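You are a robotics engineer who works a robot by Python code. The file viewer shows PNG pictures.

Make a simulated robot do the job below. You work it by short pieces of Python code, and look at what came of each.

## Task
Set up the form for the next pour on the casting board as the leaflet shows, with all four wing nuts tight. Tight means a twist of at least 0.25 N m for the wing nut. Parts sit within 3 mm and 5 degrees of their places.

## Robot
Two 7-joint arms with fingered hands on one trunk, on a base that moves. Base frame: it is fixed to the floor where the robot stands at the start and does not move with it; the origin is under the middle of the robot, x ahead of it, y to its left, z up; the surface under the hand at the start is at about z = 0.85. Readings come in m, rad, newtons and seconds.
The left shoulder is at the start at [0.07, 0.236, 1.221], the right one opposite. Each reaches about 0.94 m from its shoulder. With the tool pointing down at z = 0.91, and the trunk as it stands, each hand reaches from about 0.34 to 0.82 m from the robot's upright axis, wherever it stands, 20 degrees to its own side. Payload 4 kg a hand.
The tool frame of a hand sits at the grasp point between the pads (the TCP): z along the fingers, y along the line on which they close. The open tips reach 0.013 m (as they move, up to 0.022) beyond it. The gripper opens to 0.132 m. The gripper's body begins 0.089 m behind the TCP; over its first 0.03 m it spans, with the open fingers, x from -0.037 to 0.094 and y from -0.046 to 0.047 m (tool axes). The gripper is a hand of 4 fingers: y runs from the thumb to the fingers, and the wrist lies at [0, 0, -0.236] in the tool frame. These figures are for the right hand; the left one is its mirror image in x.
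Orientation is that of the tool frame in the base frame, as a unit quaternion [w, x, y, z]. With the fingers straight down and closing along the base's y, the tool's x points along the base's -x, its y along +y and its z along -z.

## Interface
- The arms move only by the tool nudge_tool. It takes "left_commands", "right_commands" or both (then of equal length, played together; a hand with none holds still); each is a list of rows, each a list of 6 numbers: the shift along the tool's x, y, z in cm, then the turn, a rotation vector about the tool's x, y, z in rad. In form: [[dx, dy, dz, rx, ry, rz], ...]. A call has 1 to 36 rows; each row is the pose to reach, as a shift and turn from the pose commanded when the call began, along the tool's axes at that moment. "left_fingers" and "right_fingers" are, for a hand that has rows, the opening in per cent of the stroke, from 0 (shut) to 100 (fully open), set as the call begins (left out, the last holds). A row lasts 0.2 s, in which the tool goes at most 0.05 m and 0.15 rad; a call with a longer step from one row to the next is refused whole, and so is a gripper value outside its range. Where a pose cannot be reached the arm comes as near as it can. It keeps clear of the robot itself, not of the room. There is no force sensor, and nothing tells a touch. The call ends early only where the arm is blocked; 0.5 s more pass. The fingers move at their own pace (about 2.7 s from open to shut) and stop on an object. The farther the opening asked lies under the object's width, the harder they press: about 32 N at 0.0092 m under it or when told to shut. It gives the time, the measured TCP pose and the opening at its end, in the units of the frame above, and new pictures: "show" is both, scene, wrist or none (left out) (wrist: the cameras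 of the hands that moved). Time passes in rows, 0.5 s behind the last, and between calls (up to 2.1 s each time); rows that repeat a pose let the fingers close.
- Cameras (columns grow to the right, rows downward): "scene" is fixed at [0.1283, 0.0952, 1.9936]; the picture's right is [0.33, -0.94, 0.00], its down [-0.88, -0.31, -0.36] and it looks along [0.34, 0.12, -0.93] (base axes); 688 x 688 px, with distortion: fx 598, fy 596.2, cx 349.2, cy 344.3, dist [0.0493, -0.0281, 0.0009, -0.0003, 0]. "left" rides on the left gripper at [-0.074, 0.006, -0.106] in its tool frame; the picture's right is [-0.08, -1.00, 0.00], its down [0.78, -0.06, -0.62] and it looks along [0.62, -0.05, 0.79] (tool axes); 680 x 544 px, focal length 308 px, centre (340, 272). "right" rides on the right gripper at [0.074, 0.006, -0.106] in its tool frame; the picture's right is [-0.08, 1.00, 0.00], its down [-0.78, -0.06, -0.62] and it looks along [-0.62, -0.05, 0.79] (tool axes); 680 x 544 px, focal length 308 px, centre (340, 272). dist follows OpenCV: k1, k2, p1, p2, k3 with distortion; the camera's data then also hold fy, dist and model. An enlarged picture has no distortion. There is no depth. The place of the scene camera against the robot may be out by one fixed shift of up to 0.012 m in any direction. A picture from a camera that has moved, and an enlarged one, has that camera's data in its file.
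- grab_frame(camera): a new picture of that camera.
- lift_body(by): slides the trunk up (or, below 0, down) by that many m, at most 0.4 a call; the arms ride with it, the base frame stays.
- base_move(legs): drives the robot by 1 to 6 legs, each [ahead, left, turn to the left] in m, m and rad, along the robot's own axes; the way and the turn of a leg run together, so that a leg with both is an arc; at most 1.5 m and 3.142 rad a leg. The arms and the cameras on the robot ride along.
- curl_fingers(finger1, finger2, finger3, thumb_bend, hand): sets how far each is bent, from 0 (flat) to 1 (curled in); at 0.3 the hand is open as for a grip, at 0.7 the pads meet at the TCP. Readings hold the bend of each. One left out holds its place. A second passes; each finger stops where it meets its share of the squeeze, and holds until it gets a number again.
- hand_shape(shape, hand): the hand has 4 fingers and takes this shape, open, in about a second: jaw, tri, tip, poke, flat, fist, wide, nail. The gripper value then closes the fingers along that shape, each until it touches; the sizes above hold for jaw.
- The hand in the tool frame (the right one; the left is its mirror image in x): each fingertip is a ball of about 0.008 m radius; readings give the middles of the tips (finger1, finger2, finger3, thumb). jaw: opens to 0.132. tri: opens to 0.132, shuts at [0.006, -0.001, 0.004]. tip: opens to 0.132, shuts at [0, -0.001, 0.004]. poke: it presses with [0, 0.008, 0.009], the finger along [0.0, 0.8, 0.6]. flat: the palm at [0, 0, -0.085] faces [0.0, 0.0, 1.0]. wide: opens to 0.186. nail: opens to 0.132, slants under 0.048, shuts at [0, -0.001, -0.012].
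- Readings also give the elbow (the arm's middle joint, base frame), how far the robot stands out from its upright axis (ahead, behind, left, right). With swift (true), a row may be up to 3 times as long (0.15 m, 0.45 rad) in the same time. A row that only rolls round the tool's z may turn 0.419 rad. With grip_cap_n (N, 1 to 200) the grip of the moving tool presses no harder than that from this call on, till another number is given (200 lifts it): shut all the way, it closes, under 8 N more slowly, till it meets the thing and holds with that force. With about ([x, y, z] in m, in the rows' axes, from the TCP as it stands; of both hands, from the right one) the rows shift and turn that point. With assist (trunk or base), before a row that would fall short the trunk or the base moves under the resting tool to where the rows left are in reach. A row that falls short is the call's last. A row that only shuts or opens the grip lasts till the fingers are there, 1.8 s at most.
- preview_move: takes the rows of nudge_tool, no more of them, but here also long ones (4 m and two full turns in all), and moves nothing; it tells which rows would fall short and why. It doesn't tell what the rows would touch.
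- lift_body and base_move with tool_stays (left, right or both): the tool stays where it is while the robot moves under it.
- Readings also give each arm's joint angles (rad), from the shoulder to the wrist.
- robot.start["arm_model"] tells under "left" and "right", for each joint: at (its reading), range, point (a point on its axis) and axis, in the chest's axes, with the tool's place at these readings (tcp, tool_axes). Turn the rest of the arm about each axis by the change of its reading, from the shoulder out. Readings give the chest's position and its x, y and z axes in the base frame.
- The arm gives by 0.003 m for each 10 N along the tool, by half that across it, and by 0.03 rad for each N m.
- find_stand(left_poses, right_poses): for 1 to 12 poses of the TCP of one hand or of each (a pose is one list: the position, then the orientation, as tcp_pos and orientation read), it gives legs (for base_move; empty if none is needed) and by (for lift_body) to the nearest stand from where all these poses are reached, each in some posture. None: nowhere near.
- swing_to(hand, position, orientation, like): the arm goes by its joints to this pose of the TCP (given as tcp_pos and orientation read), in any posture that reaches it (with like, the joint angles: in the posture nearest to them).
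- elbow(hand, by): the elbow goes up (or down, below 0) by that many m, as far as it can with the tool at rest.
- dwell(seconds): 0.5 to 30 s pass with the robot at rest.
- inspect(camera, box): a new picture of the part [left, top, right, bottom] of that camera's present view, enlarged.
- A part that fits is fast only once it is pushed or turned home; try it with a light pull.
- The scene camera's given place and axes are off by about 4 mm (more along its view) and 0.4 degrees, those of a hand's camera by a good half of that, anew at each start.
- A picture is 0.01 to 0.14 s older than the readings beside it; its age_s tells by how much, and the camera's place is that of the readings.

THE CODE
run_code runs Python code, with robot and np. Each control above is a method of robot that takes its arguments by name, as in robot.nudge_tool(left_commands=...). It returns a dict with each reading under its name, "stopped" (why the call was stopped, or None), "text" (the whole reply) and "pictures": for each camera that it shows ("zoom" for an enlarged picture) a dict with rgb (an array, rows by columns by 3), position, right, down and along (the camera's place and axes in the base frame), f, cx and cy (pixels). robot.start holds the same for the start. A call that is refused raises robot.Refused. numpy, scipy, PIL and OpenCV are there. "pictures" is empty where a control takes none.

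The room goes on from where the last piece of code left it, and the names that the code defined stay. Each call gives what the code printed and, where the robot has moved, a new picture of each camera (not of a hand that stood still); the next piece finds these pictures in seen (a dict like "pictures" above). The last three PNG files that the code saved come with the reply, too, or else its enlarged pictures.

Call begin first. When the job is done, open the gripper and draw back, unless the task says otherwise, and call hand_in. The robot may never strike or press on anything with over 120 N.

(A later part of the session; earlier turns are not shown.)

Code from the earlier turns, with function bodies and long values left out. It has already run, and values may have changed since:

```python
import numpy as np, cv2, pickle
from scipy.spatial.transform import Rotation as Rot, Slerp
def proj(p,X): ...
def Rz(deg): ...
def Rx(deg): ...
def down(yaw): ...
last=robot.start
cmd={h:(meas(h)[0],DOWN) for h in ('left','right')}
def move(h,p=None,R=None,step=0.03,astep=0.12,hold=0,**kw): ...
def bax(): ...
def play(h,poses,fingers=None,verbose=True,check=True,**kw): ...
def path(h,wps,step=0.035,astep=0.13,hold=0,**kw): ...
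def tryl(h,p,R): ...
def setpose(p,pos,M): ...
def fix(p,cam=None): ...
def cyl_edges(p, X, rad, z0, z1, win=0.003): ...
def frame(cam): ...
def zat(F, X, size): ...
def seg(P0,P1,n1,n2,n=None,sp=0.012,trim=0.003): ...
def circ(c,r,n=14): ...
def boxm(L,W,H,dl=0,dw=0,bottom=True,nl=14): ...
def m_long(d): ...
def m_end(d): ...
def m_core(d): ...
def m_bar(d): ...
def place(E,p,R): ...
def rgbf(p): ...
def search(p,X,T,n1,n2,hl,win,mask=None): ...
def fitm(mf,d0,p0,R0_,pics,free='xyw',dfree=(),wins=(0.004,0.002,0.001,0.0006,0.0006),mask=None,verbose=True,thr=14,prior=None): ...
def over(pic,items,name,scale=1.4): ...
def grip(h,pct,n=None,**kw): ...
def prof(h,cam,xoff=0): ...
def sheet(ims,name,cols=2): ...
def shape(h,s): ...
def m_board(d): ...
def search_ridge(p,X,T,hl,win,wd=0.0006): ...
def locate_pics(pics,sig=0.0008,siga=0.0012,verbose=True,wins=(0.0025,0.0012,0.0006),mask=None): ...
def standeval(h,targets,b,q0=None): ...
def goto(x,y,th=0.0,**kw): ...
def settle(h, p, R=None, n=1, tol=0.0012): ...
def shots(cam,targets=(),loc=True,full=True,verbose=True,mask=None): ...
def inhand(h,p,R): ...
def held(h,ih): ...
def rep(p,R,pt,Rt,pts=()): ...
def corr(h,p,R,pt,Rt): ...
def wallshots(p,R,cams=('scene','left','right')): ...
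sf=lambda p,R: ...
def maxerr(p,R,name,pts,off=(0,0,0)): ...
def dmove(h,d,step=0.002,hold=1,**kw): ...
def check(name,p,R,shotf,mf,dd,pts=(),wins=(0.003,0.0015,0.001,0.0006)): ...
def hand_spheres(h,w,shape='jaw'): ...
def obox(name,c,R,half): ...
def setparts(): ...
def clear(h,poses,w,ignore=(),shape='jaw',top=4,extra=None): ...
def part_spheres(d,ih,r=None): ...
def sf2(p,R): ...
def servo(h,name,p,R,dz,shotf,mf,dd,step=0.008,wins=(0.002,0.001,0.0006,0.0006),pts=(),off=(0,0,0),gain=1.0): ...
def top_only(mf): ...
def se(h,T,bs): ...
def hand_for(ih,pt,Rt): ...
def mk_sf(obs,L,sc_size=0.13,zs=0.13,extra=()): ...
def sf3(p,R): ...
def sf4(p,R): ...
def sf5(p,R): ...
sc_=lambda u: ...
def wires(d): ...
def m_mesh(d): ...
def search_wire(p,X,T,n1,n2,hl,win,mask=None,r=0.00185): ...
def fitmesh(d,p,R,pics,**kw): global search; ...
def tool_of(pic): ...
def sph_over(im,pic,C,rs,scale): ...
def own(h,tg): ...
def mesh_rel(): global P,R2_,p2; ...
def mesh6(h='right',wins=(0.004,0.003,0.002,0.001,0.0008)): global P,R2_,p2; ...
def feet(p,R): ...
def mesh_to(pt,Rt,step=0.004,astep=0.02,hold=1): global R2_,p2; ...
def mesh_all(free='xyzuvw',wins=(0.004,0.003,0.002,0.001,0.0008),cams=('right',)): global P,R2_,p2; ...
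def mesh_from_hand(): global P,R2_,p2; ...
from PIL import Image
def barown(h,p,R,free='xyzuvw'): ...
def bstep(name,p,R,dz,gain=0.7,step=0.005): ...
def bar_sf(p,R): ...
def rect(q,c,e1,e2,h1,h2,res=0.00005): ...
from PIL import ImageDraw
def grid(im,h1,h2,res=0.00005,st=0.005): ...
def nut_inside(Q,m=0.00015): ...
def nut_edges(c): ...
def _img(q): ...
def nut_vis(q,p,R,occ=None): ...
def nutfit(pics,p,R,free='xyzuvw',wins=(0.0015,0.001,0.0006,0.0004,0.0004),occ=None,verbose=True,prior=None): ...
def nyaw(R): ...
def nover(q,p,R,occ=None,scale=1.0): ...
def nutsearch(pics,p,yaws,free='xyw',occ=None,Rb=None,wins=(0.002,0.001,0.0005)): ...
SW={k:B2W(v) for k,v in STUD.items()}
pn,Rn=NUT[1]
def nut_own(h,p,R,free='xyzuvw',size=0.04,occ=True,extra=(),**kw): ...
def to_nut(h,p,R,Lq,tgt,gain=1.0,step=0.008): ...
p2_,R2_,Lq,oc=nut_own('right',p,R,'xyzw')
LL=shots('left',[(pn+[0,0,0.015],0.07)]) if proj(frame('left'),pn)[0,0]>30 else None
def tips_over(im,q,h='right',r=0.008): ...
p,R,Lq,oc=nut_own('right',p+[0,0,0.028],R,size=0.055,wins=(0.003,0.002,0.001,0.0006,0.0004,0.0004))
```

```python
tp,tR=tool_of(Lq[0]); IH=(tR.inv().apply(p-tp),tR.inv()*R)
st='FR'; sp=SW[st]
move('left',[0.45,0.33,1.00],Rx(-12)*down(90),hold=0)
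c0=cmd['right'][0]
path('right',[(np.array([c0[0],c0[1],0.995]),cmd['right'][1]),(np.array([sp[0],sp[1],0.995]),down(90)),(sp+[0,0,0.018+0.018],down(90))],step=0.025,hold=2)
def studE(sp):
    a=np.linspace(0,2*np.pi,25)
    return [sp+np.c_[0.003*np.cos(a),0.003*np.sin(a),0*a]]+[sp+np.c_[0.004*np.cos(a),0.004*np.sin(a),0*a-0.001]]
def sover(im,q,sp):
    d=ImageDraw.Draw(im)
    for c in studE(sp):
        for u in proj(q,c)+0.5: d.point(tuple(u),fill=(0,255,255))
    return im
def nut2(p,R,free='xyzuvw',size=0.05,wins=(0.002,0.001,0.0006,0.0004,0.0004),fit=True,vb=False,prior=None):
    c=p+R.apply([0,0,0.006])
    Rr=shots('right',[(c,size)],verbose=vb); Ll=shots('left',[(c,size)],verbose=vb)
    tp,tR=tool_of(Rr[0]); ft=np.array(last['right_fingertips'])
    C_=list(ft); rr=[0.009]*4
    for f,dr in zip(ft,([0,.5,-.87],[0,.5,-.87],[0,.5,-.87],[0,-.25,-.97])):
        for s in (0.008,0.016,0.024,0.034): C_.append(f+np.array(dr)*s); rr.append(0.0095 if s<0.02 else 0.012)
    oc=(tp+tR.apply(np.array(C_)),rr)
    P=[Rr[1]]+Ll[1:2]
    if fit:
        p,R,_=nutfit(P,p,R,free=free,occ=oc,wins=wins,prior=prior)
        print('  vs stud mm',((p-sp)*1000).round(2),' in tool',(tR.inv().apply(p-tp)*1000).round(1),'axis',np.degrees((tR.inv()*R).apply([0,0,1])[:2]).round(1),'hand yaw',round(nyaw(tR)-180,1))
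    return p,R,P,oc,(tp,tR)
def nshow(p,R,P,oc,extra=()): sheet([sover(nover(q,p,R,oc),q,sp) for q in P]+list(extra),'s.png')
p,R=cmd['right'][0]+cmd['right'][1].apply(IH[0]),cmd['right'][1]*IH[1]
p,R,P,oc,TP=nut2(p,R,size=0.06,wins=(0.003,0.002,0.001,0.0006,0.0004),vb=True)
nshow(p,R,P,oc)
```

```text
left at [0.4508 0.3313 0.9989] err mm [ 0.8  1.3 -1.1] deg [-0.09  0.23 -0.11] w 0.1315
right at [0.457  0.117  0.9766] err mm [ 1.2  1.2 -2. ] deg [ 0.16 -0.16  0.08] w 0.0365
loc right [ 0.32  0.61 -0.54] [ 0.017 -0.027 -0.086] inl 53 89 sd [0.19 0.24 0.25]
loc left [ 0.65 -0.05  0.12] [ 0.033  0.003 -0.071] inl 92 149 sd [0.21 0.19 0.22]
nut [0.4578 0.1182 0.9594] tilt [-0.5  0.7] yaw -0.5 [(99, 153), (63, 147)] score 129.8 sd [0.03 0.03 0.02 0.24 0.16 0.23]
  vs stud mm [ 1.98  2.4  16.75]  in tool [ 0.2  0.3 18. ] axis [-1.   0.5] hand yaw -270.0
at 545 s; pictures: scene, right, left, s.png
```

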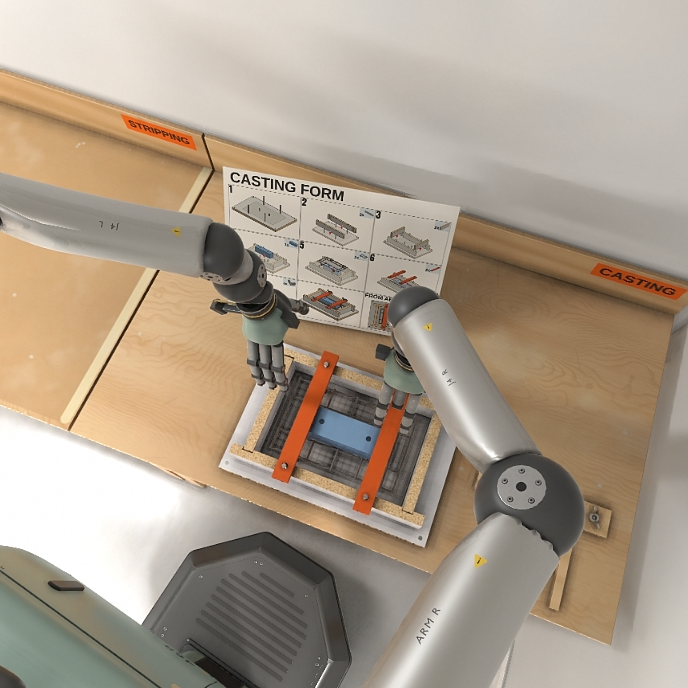

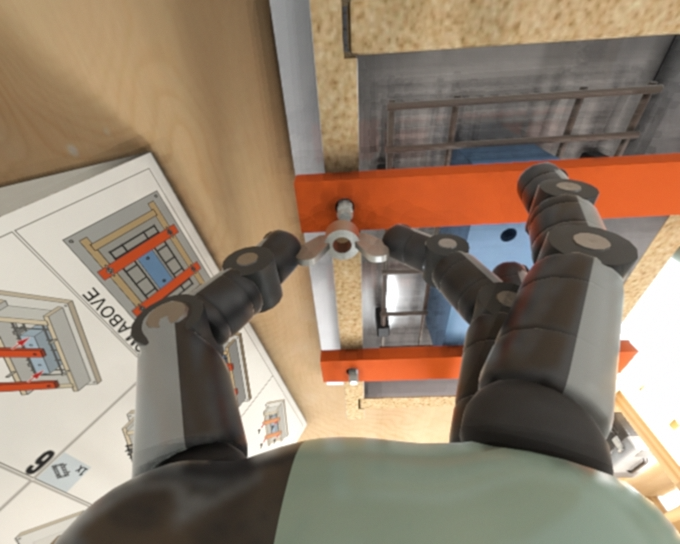

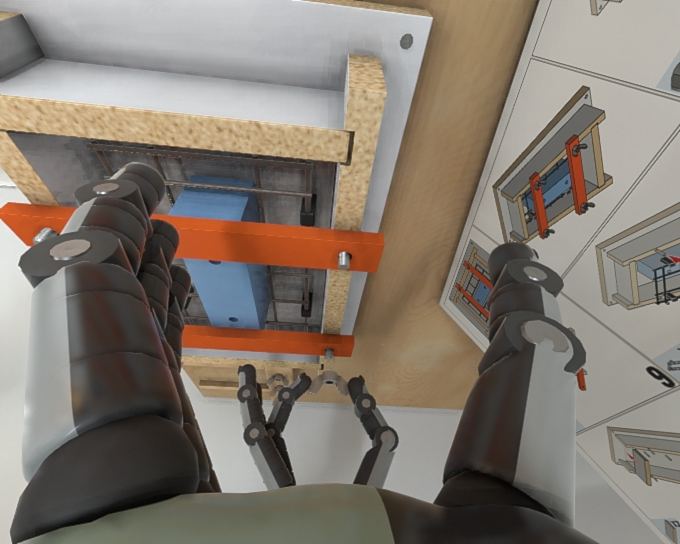

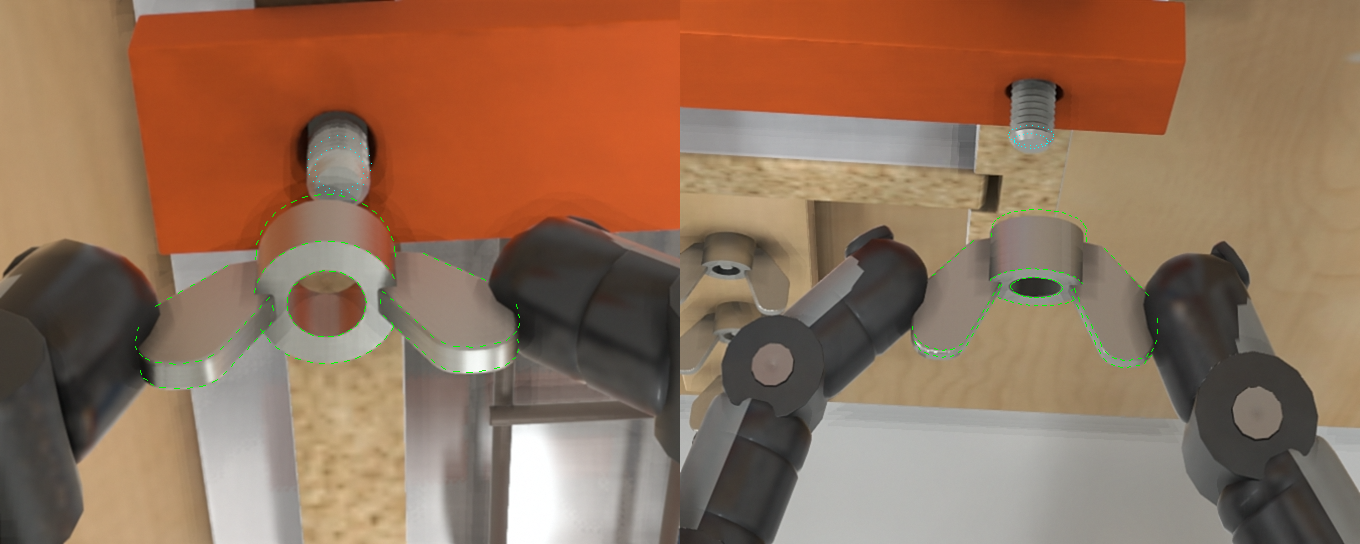

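```python
import types
_src_fix=nut_edges
def nut_edges(c,_f=_src_fix):
    X,T,W=_f(c); X=X.copy(); X[np.abs(X[:,2])<1e-9,2]=0.0008
    return X,T,W
def spin(c,dpsi,dz=0,dxy=(0,0),hold=1,h='right',da=8.0,**kw):
    # turn the commanded hand pose about the vertical through c
    p0,R0=cmd[h]; n=max(1,int(np.ceil(abs(dpsi)/da)),int(np.ceil(abs(dz)/0.003))); c=np.array(c)
    ps=[]
    for k in range(1,n+1):
        f=k/n; Q=Rz(dpsi*f); ps.append((c+Q.apply(p0-c)+f*np.array([dxy[0],dxy[1],dz]),Q*R0))
    ps+= [ps[-1]]*hold
    kw.setdefault('verbose',False)
    for i in range(0,len(ps),36):
        play(h,ps[i:i+36],**kw); kw.pop('fingers',None)
        if last['stopped']: print('STOPPED',last['stopped']); break
def nut_cmd(p): # where the nut would be in command space
    return cmd['right'][0]+cmd['right'][1].apply(IH[0])
IH=(TP[1].inv().apply(p-TP[0]),TP[1].inv()*R)
def nservo(p,R,dz,gain=0.7,tg=0.7,step=0.003,off=(0,0)):
    d=sp+[off[0],off[1],dz]-p; d[:2]*=gain
    ax=R.apply([0,0,1]); Q=Rot.from_rotvec(np.cross(ax,[0,0,1])*tg)
    c=nut_cmd(p)
    move('right',c+d+Q.apply(cmd['right'][0]-c),Q*cmd['right'][1],step=step,hold=2,verbose=False)
    return p+d,Q*R
p,R=nservo(p,R,0.010,1.0,1.0)
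spin(nut_cmd(p),135); R=Rz(135)*R
print(last["right joints allow a turn about the tool's z of"],last['right_joint angles'],last['right_elbow'])
p,R,P,oc,TP=nut2(p,R,size=0.06,wins=(0.003,0.002,0.001,0.0006,0.0004),vb=True)
p,R=nservo(p,R,0.003,0.9,0.7)
p,R,P,oc,TP=nut2(p,R,vb=True)
nshow(p,R,P,oc)
```

```text
[6.283, -0.175] [1.737, 0.103, -2.334, 1.297, -0.892, 0.335, -2.88] [0.2391, -0.015, 1.4427]
loc right [1.01 0.18 0.77] [-0.001  0.009 -0.034] inl 79 134 sd [0.14 0.28 0.21]
loc left [ 0.44 -0.06  0.06] [ 0.002 -0.003 -0.054] inl 92 151 sd [0.21 0.2  0.22]
nut [0.4542 0.113  0.9534] tilt [-0.9  0.6] yaw 134.2 [(100, 154), (60, 125)] score 117.0 sd [0.03 0.04 0.04 0.23 0.25 0.25]
  vs stud mm [-1.56 -2.73 10.76]  in tool [-0.   0.4 18.3] axis [-1.  -0.6] hand yaw -135.0
loc right [0.66 0.11 0.  ] [-0.034  0.021 -0.054] inl 77 121 sd [0.15 0.27 0.19]
loc left [ 0.64 -0.15  0.09] [ 0.031  0.019 -0.072] inl 97 150 sd [0.19 0.18 0.21]
nut [0.4557 0.1147 0.9444] tilt [ 0.6 -0.2] yaw 135.1 [(105, 156), (78, 123)] score 143.7 sd [0.02 0.04 0.04 0.21 0.2  0.21]
  vs stud mm [-0.13 -1.05  1.8 ]  in tool [ 0.   0.3 18.2] axis [-0.9  0.2] hand yaw -135.1
at 551 s; pictures: scene, right, s.png
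```

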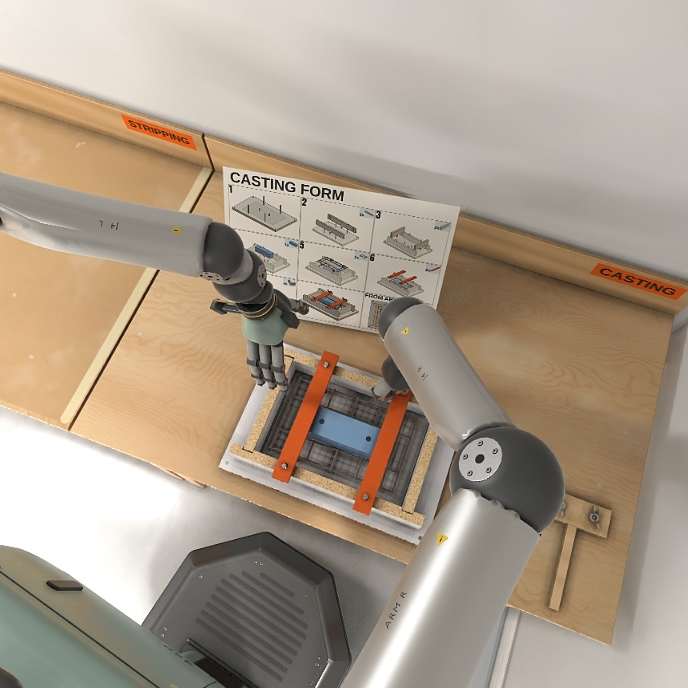

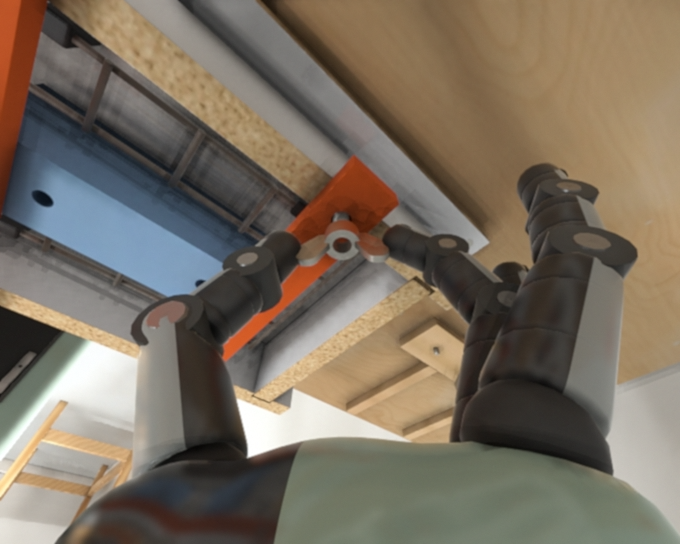

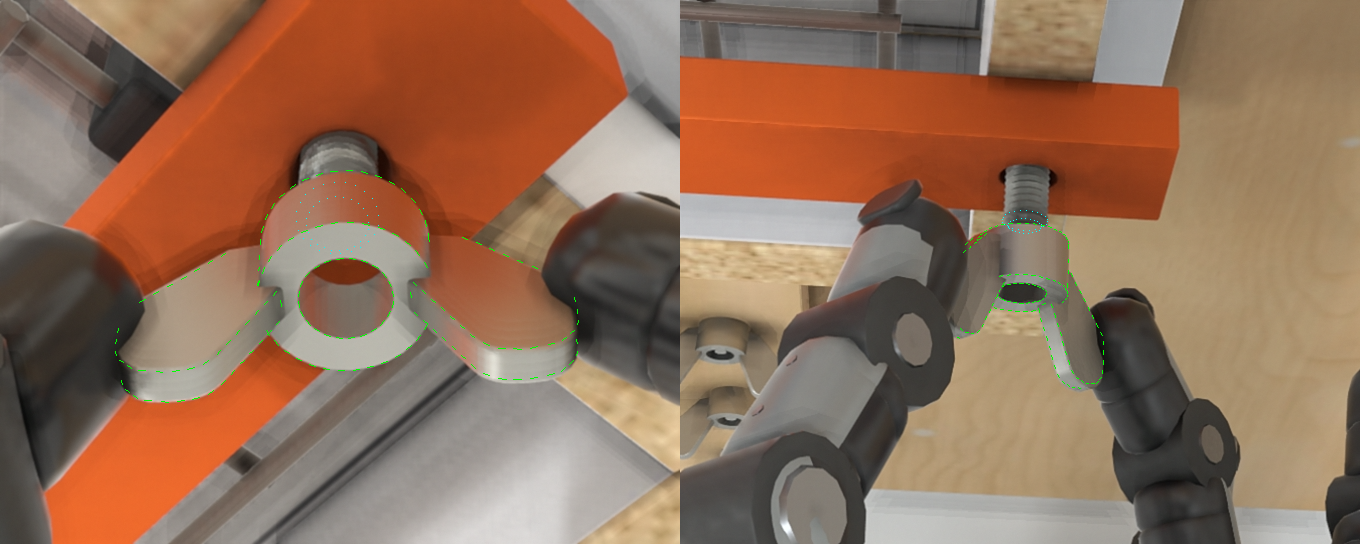

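```python
p,R=nservo(p,R,0.0008,0.7,0.3)
p,R,P,oc,TP=nut2(p,R)
for dz in (-0.0005,-0.0017):
    if np.hypot(*(p-sp)[:2])>0.0009: dz=max(dz,(p-sp)[2])
    p,R=nservo(p,R,dz,0.5,0.0)
    p,R,P,oc,TP=nut2(p,R); print('  TCP z',round((TP[0][2]-sp[2])*1000,2),'cmd',((cmd['right'][0]-sp)*1000).round(2),last['right_fingertips'][1],last['right_fingertips'][3])
nshow(p,R,P,oc)
```

```text
nut [0.4564 0.1155 0.9436] tilt [ 0.1 -0.1] yaw 134.9 [(107, 155), (79, 123)] score 143.5 sd [0.03 0.04 0.04 0.21 0.19 0.21]
  vs stud mm [ 0.62 -0.32  0.99]  in tool [-0.3  0.3 18.6] axis [-0.7 -0. ] hand yaw -135.2
nut [0.4552 0.1169 0.9429] tilt [-1.4  1.2] yaw 135.2 [(103, 155), (76, 128)] score 138.7 sd [0.03 0.04 0.04 0.22 0.22 0.23]
  vs stud mm [-0.58  1.08  0.32]  in tool [ 0.1 -0.1 18. ] axis [-0.9 -2. ] hand yaw -135.1
  TCP z 18.3 cmd [-1.21  0.92 19.01] [-0.0007, 0.0249, 0.0036] [0.0002, -0.028, 0.0041]
nut [0.4551 0.1168 0.943 ] tilt [-1.7  1.3] yaw 134.8 [(108, 153), (66, 128)] score 135.0 sd [0.03 0.04 0.04 0.22 0.21 0.23]
  vs stud mm [-0.69  1.02  0.4 ]  in tool [ 0.1 -0.1 17.8] axis [-1.  -2.2] hand yaw -135.1
  TCP z 18.23 cmd [-0.92  0.38 19.01] [-0.0001, 0.0243, 0.0039] [0.0002, -0.028, 0.0041]
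at 553 s; pictures: scene, s.png
```

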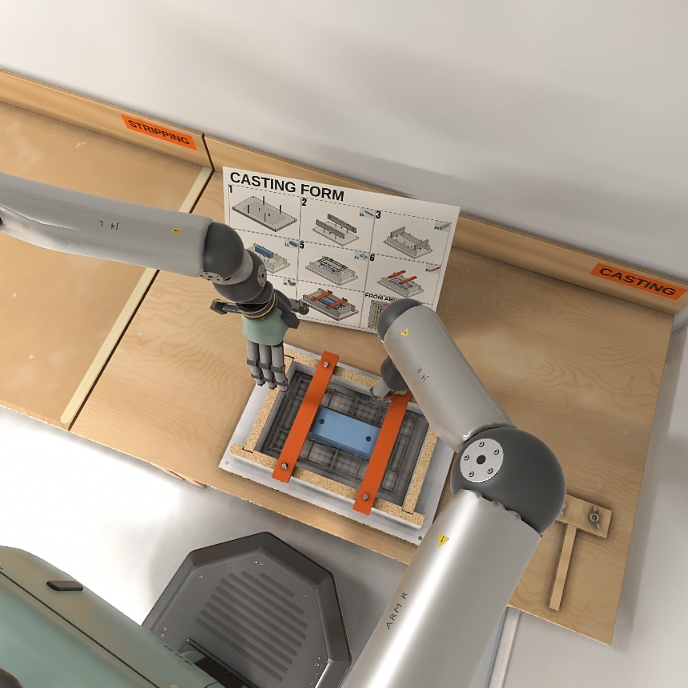

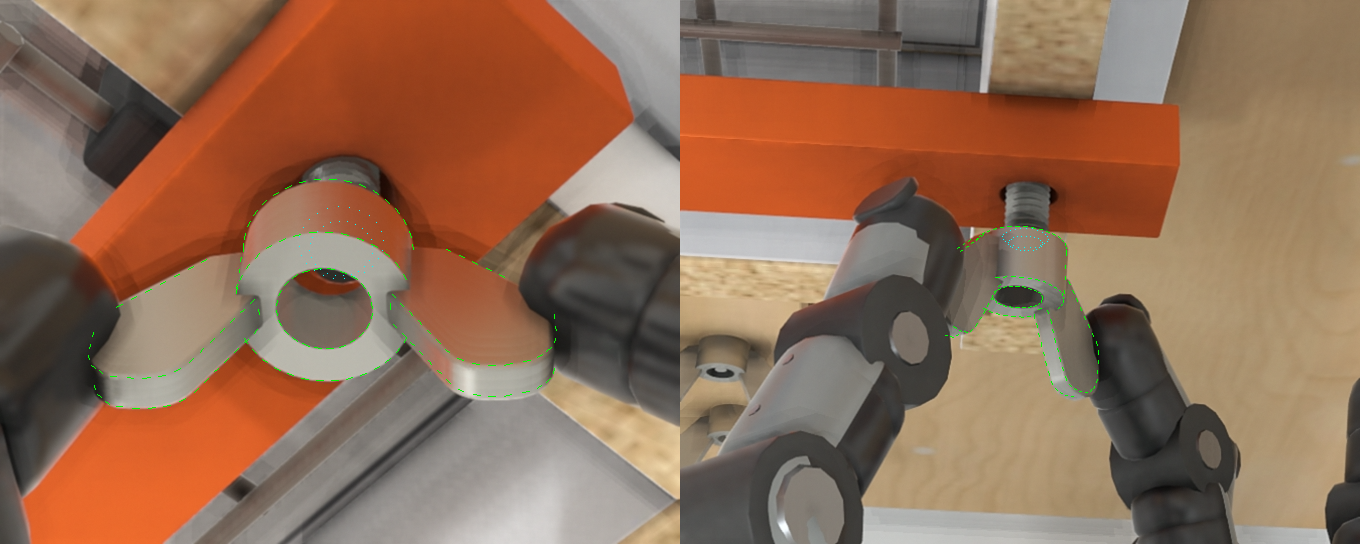

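```python
def nrep():
    print('  TCP',((TP[0]-sp)*1000).round(2),'cmd',((cmd['right'][0]-sp)*1000).round(2),last['right_fingertips'][1],last['right_fingertips'][3])
p,R=nservo(p,R,0.002,0.5,0.0)
p,R,P,oc,TP=nut2(p,R); nrep()
IH=(TP[1].inv().apply(p-TP[0]),TP[1].inv()*R)
p,R=nservo(p,R,0.0015,0.6,0.7)
p,R,P,oc,TP=nut2(p,R); nrep()
nshow(p,R,P,oc)
```

```text
nut [0.456 0.116 0.944] tilt [-1.8  1.7] yaw 135.0 [(116, 153), (75, 128)] score 145.7 sd [0.03 0.04 0.04 0.22 0.21 0.22]
  vs stud mm [0.23 0.17 1.42]  in tool [-0.1 -0.1 18. ] axis [-0.8 -2.6] hand yaw -135.1
  TCP [ 0.53  0.34 19.45] cmd [-0.58 -0.13 20.6 ] [-0.0001, 0.0243, 0.0039] [0.0002, -0.028, 0.0041]
nut [0.4562 0.1155 0.9444] tilt [-0.4  0.5] yaw 135.0 [(96, 153), (78, 127)] score 138.3 sd [0.03 0.04 0.04 0.22 0.2  0.21]
  vs stud mm [ 0.45 -0.24  1.83]  in tool [ 0.1 -0.  17.8] axis [-0.9 -2.5] hand yaw -135.0
  TCP [ 1.04 -0.52 19.64] cmd [-0.32 -0.61 20.68] [-0.0001, 0.0243, 0.0039] [0.0002, -0.028, 0.0041]
at 555 s; pictures: scene, s.png
```

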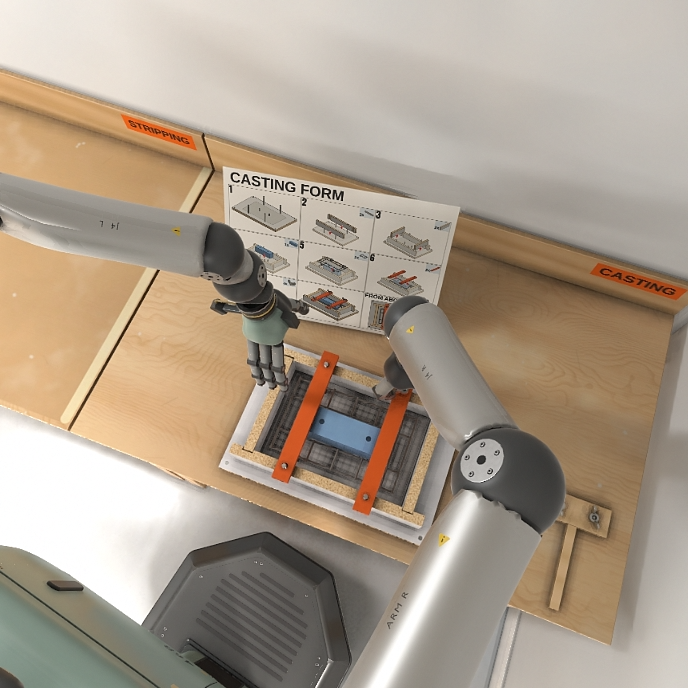

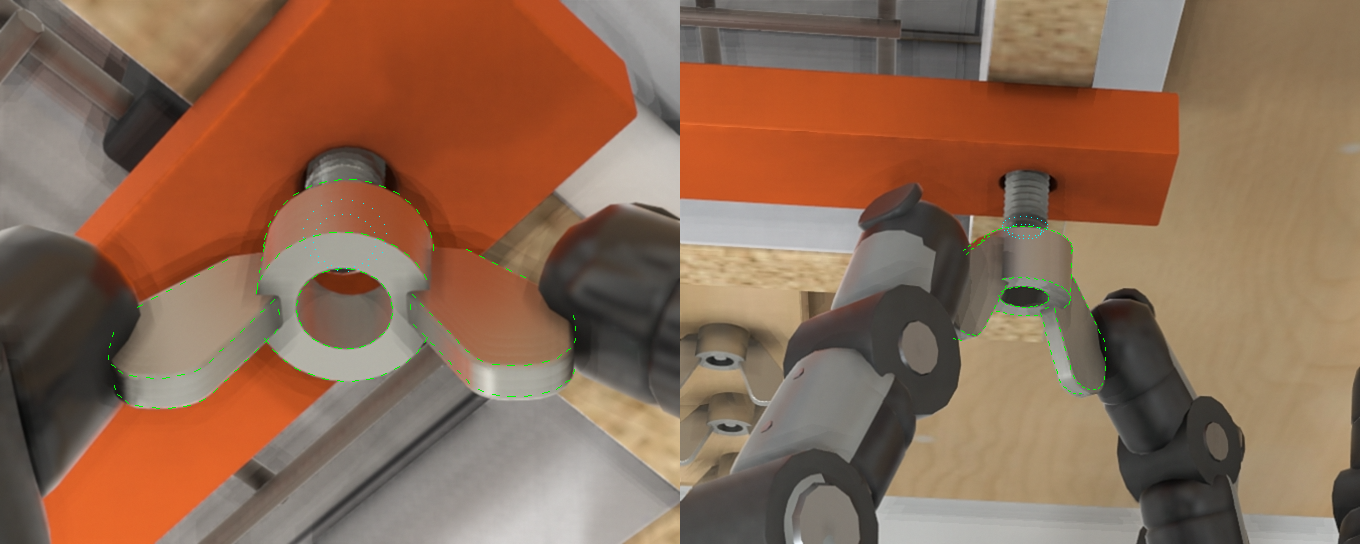

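```python
for dz in (0.0005,-0.0007,-0.0019):
    z0=(p-sp)[2]
    p,R=nservo(p,R,dz,0.4,0.0,step=0.001)
    p,R,P,oc,TP=nut2(p,R); nrep()
    if (p-sp)[2]-dz>0.0009 or np.hypot(*(p-sp)[:2])>0.001: break
nshow(p,R,P,oc)
```

```text
nut [0.4556 0.1154 0.9436] tilt [-0.3  0.3] yaw 135.1 [(110, 153), (76, 127)] score 143.4 sd [0.03 0.04 0.04 0.21 0.21 0.21]
  vs stud mm [-0.18 -0.38  0.97]  in tool [ 0.1 -0.1 17.7] axis [-0.9 -2.4] hand yaw -135.0
  TCP [ 0.39 -0.74 18.68] cmd [-0.5  -0.51 19.34] [-0.0001, 0.0243, 0.0039] [0.0002, -0.028, 0.0041]
nut [0.4554 0.116  0.9419] tilt [ 0.3 -0.3] yaw 135.1 [(106, 152), (67, 126)] score 135.6 sd [0.03 0.04 0.04 0.21 0.21 0.23]
  vs stud mm [-0.4   0.26 -0.72]  in tool [-0.  -0.  18.3] axis [-0.9 -1.4] hand yaw -135.0
  TCP [ 0.26  0.07 17.56] cmd [-0.43 -0.36 17.67] [0.0001, 0.0247, 0.0053] [0.0002, -0.028, 0.0041]
nut [0.4561 0.1155 0.9408] tilt [-0.1 -1.4] yaw 134.8 [(111, 152), (58, 126)] score 126.9 sd [0.03 0.04 0.04 0.23 0.25 0.25]
  vs stud mm [ 0.26 -0.25 -1.8 ]  in tool [ 0.2 -0.2 18.3] axis [-1.9 -0.9] hand yaw -135.0
  TCP [ 0.84 -0.78 16.46] cmd [-0.27 -0.46 16.49] [0.0001, 0.0247, 0.0053] [0.0002, -0.028, 0.0041]
at 558 s; pictures: scene, right, s.png
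```

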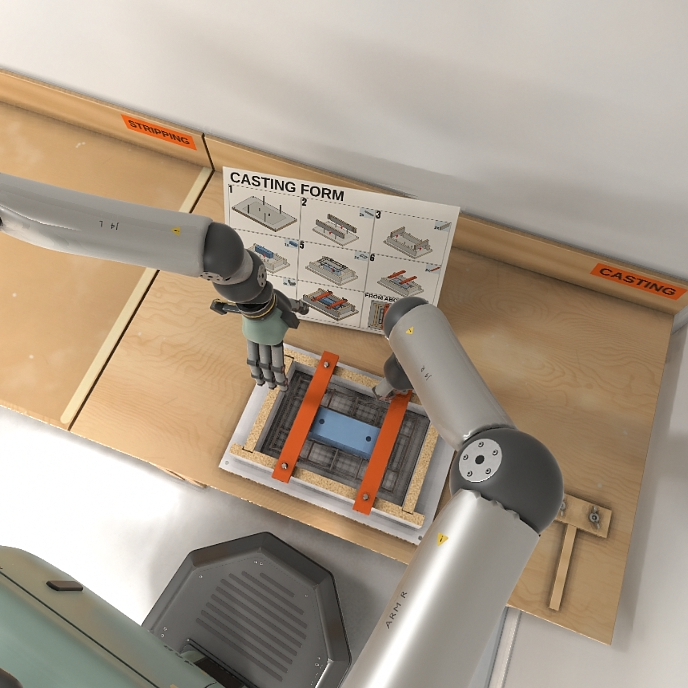

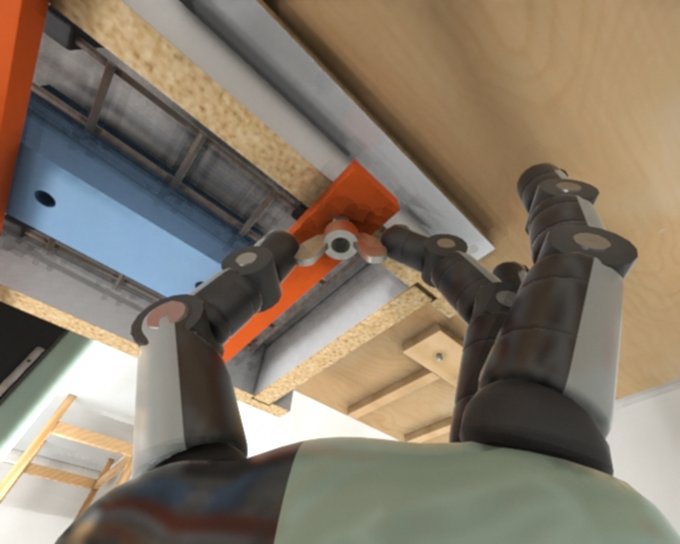

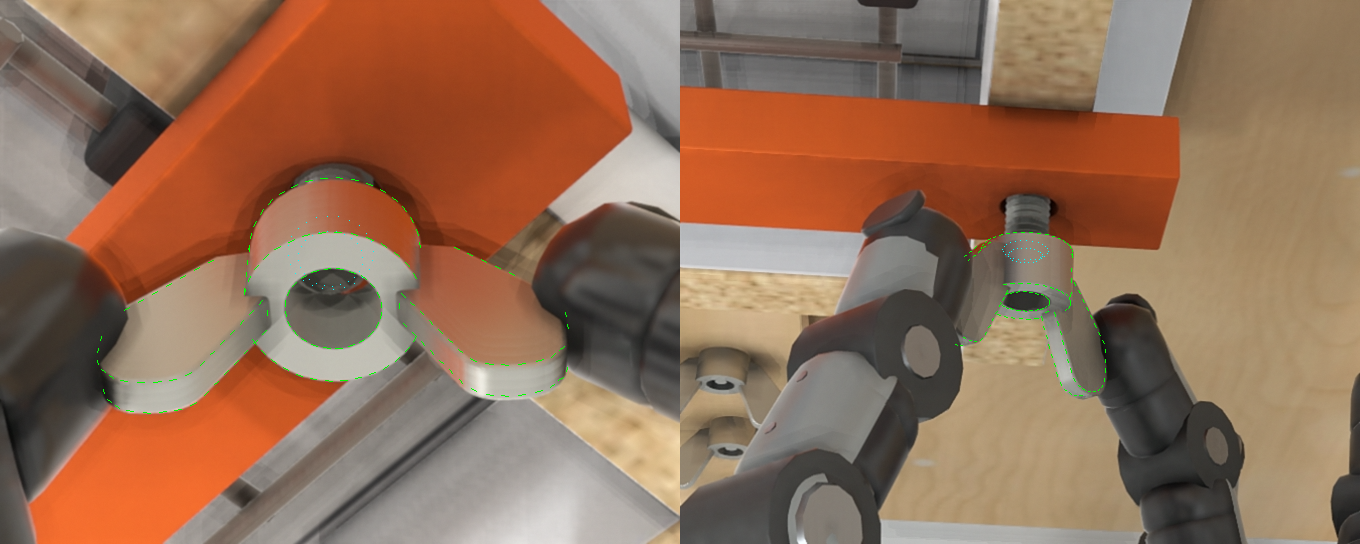

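```python
for k in range(2):
    z0=(p-sp)[2]
    move('right',cmd['right'][0]+[0,0,-0.001],step=0.001,hold=2,verbose=False)
    p,R,P,oc,TP=nut2(p+[0,0,-0.0005],R); nrep()
    if z0-(p-sp)[2]<0.0004: break
nshow(p,R,P,oc)
```

```text
nut [0.4561 0.1154 0.9395] tilt [-0.2 -1. ] yaw 135.3 [(102, 153), (78, 125)] score 142.2 sd [0.03 0.04 0.04 0.22 0.23 0.25]
  vs stud mm [ 0.36 -0.41 -3.09]  in tool [ 0.2 -0.1 18.2] axis [-1.7 -1.4] hand yaw -135.0
  TCP [ 0.89 -0.85 15.05] cmd [-0.27 -0.46 15.49] [0.0001, 0.0247, 0.0053] [0.0002, -0.028, 0.0041]
nut [0.4561 0.1156 0.9385] tilt [-1.4 -1.1] yaw 135.2 [(96, 155), (80, 126)] score 140.1 sd [0.03 0.04 0.04 0.21 0.23 0.25]
  vs stud mm [ 0.29 -0.17 -4.06]  in tool [ 0.5  0.1 17.9] axis [-2.7 -2.2] hand yaw -134.9
  TCP [ 0.51 -0.7  13.86] cmd [-0.27 -0.46 14.49] [0.0001, 0.0247, 0.0053] [0.0002, -0.028, 0.0041]
at 559 s; pictures: scene, s.png
```

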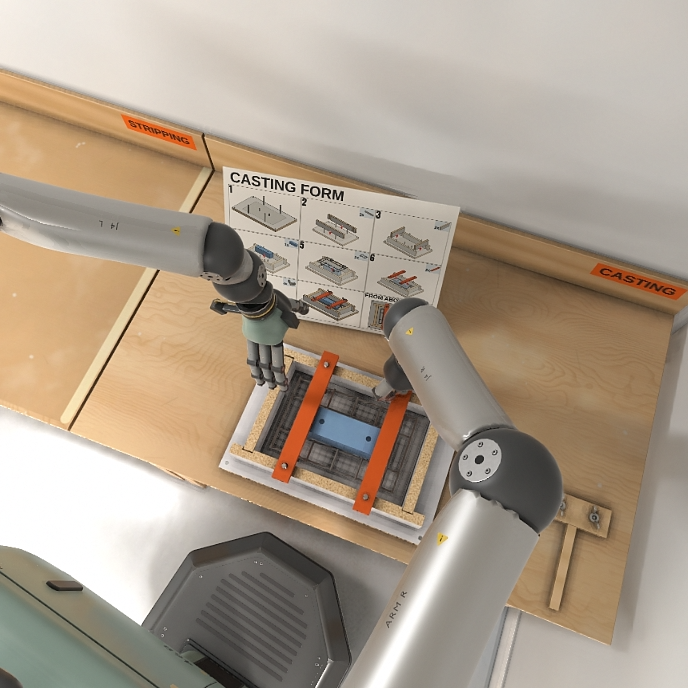

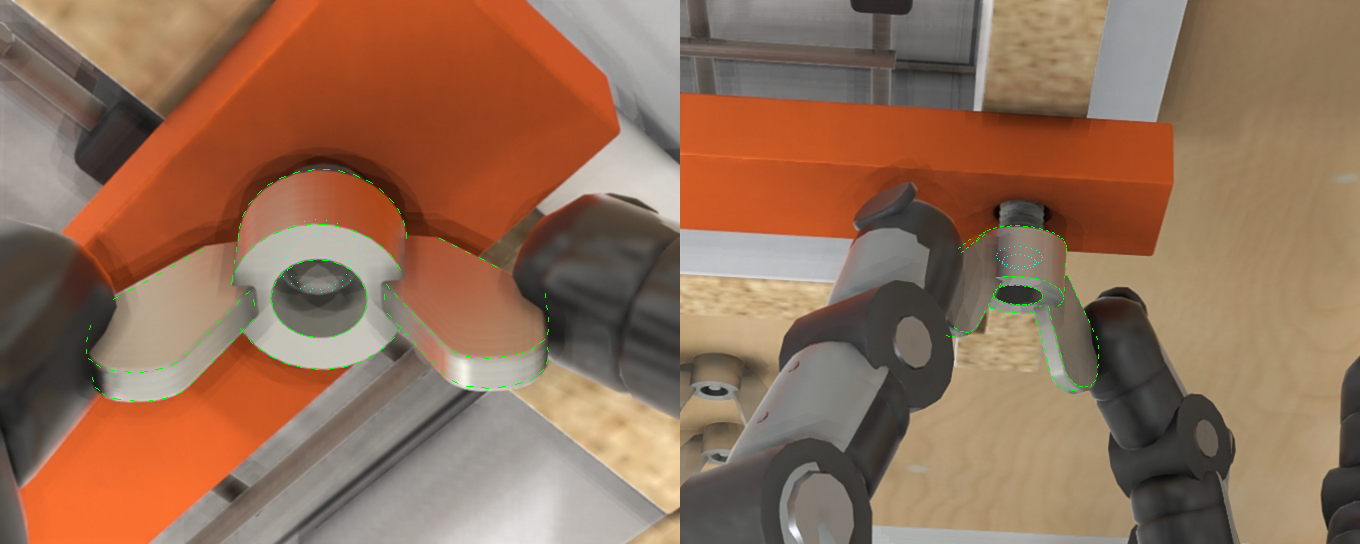

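```python
z0=(p-sp)[2]
move('right',cmd['right'][0]+[0,0,-0.001],step=0.001,hold=2,verbose=False)
p,R,P,oc,TP=nut2(p+[0,0,-0.0005],R); nrep()
nshow(p,R,P,oc)
```

```text
nut [0.4556 0.1159 0.9372] tilt [ 0.4 -0.7] yaw 135.2 [(107, 154), (76, 127)] score 142.9 sd [0.03 0.04 0.04 0.21 0.24 0.24]
  vs stud mm [-0.15  0.08 -5.36]  in tool [ 0.2 -0.2 18.1] axis [-1.2 -1.2] hand yaw -135.0
  TCP [ 0.5  -0.4  12.76] cmd [-0.27 -0.46 13.49] [0.0001, 0.0247, 0.0053] [0.0002, -0.028, 0.0041]
at 560 s; pictures: scene, s.png
```

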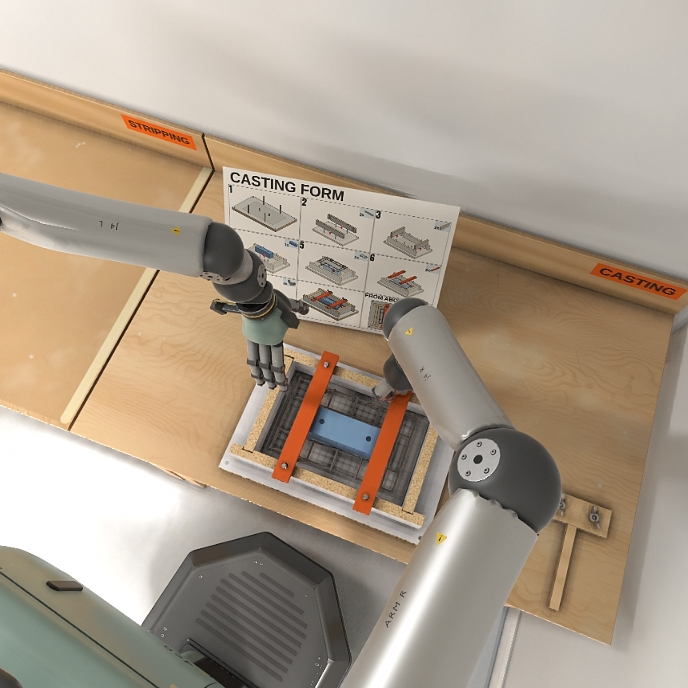

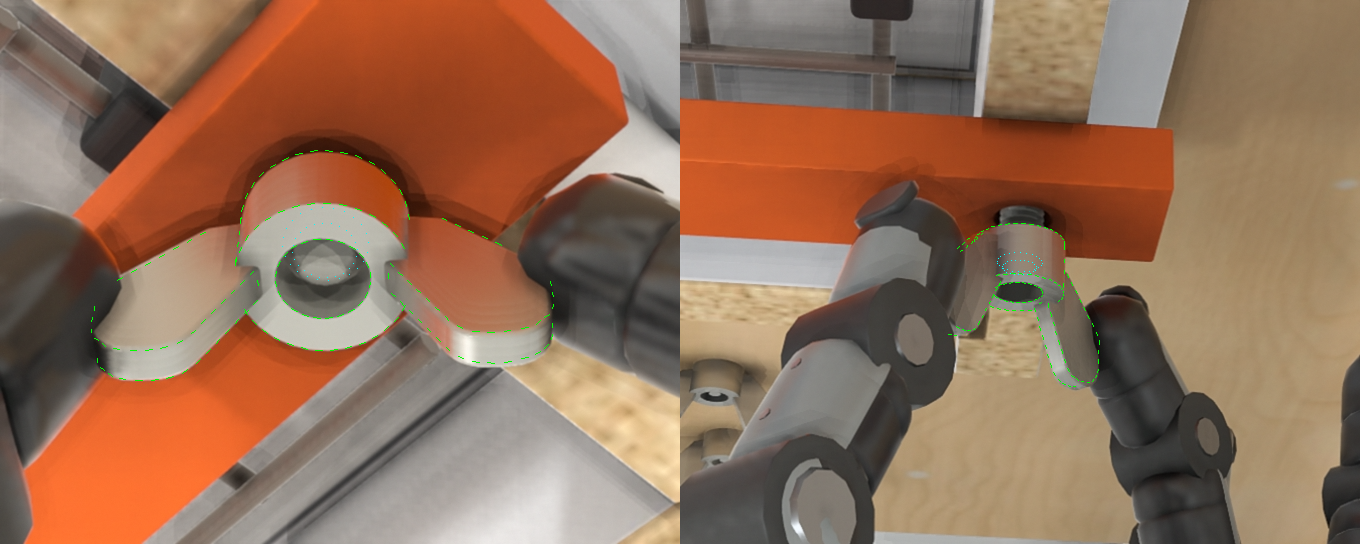

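```python
for k in range(3):
    z0=(p-sp)[2]
    move('right',cmd['right'][0]+[0,0,-0.001],step=0.001,hold=2,verbose=False)
    p,R,P,oc,TP=nut2(p+[0,0,-0.0005],R); nrep()
    if z0-(p-sp)[2]<0.0004: break
nshow(p,R,P,oc)
```

```text
nut [0.4556 0.1157 0.9371] tilt [ 0.4 -0.5] yaw 135.3 [(105, 151), (75, 127)] score 143.8 sd [0.03 0.04 0.04 0.22 0.25 0.28]
  vs stud mm [-0.22 -0.03 -5.49]  in tool [ 0.2 -0.  17.7] axis [-1.  -1.3] hand yaw -135.0
  TCP [ 0.27 -0.39 12.18] cmd [-0.27 -0.46 12.49] [0.0001, 0.0247, 0.0053] [0.0002, -0.028, 0.0041]
at 561 s; pictures: scene, s.png
```

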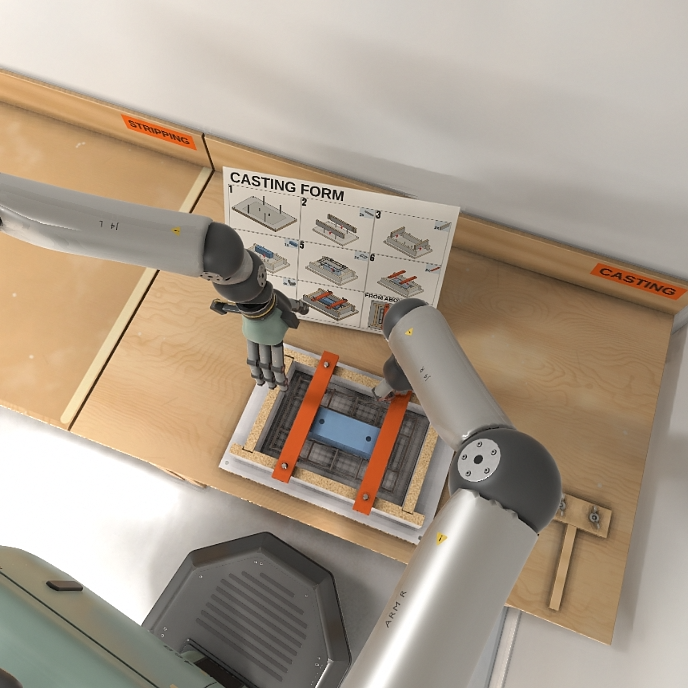

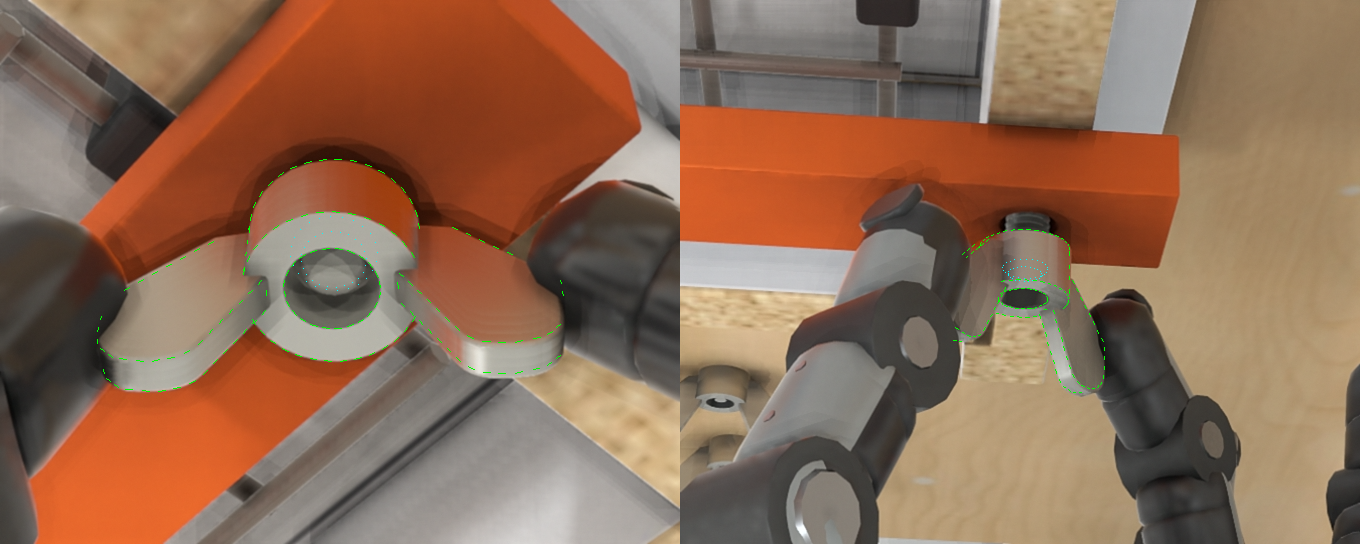

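```python
IH=(np.array([0.0002,0,0.0179]),TP[1].inv()*R)
PITCH=0.00125
def turn_step(p,R,dpsi,corr_gain=0.6,dz=None):
    # lateral error of the hand from the nut in command space
    want=np.array([sp[0],sp[1],p[2]]); got=TP[0]+TP[1].apply(IH[0]); e=(want-got)
    spin(nut_cmd(p),dpsi,dz=PITCH*dpsi/360 if dz is None else dz,dxy=e[:2]*corr_gain,hold=1)
    return np.array([sp[0],sp[1],p[2]+PITCH*dpsi/360]),Rz(nyaw(R)+dpsi)
ims=[]
for k in range(3):
    p,R=turn_step(p,R,-45)
    p,R,P,oc,TP=nut2(p,R); nrep()
    ims+=[sover(nover(q,p,R,oc),q,sp) for q in P]
sheet(ims,'s.png')
```

```text
nut [0.4565 0.1154 0.9375] tilt [-1.2 -0.2] yaw 91.3 [(105, 154), (0, 0)] score 85.5 sd [0.19 0.04 0.27 0.44 0.29 0.36]
  vs stud mm [ 0.68 -0.36 -5.14]  in tool [ 0.8  0.1 16.1] axis [-2.4 -1.5] hand yaw -180.2
  TCP [ 0.15 -0.73 10.99] cmd [-0.52 -0.67 12.34] [0.0001, 0.0247, 0.0053] [0.0002, -0.028, 0.0041]
nut [0.4559 0.1153 0.9366] tilt [0.3 0.2] yaw 46.5 [(108, 153), (93, 135)] score 157.7 sd [0.02 0.03 0.02 0.19 0.19 0.17]
  vs stud mm [ 0.09 -0.43 -5.95]  in tool [ 0.1  0.2 16.8] axis [-1.  -2.2] hand yaw -224.9
  TCP [-0.03 -0.81 10.85] cmd [-0.94 -0.44 12.18] [0.0001, 0.0247, 0.0053] [0.0002, -0.028, 0.0041]
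nut [0.4561 0.1157 0.9365] tilt [-0.4  0. ] yaw 1.1 [(100, 148), (79, 146)] score 134.9 sd [0.03 0.03 0.02 0.23 0.19 0.24]
  vs stud mm [ 0.27 -0.11 -6.08]  in tool [ 0.   0.9 17.4] axis [-1.1 -1.6] hand yaw -270.0
  TCP [ 0.54 -0.39 11.31] cmd [-1.33  0.11 12.03] [0.0001, 0.0247, 0.0053] [-0.0003, -0.0274, 0.0025]
at 565 s; pictures: scene, right, s.png
```

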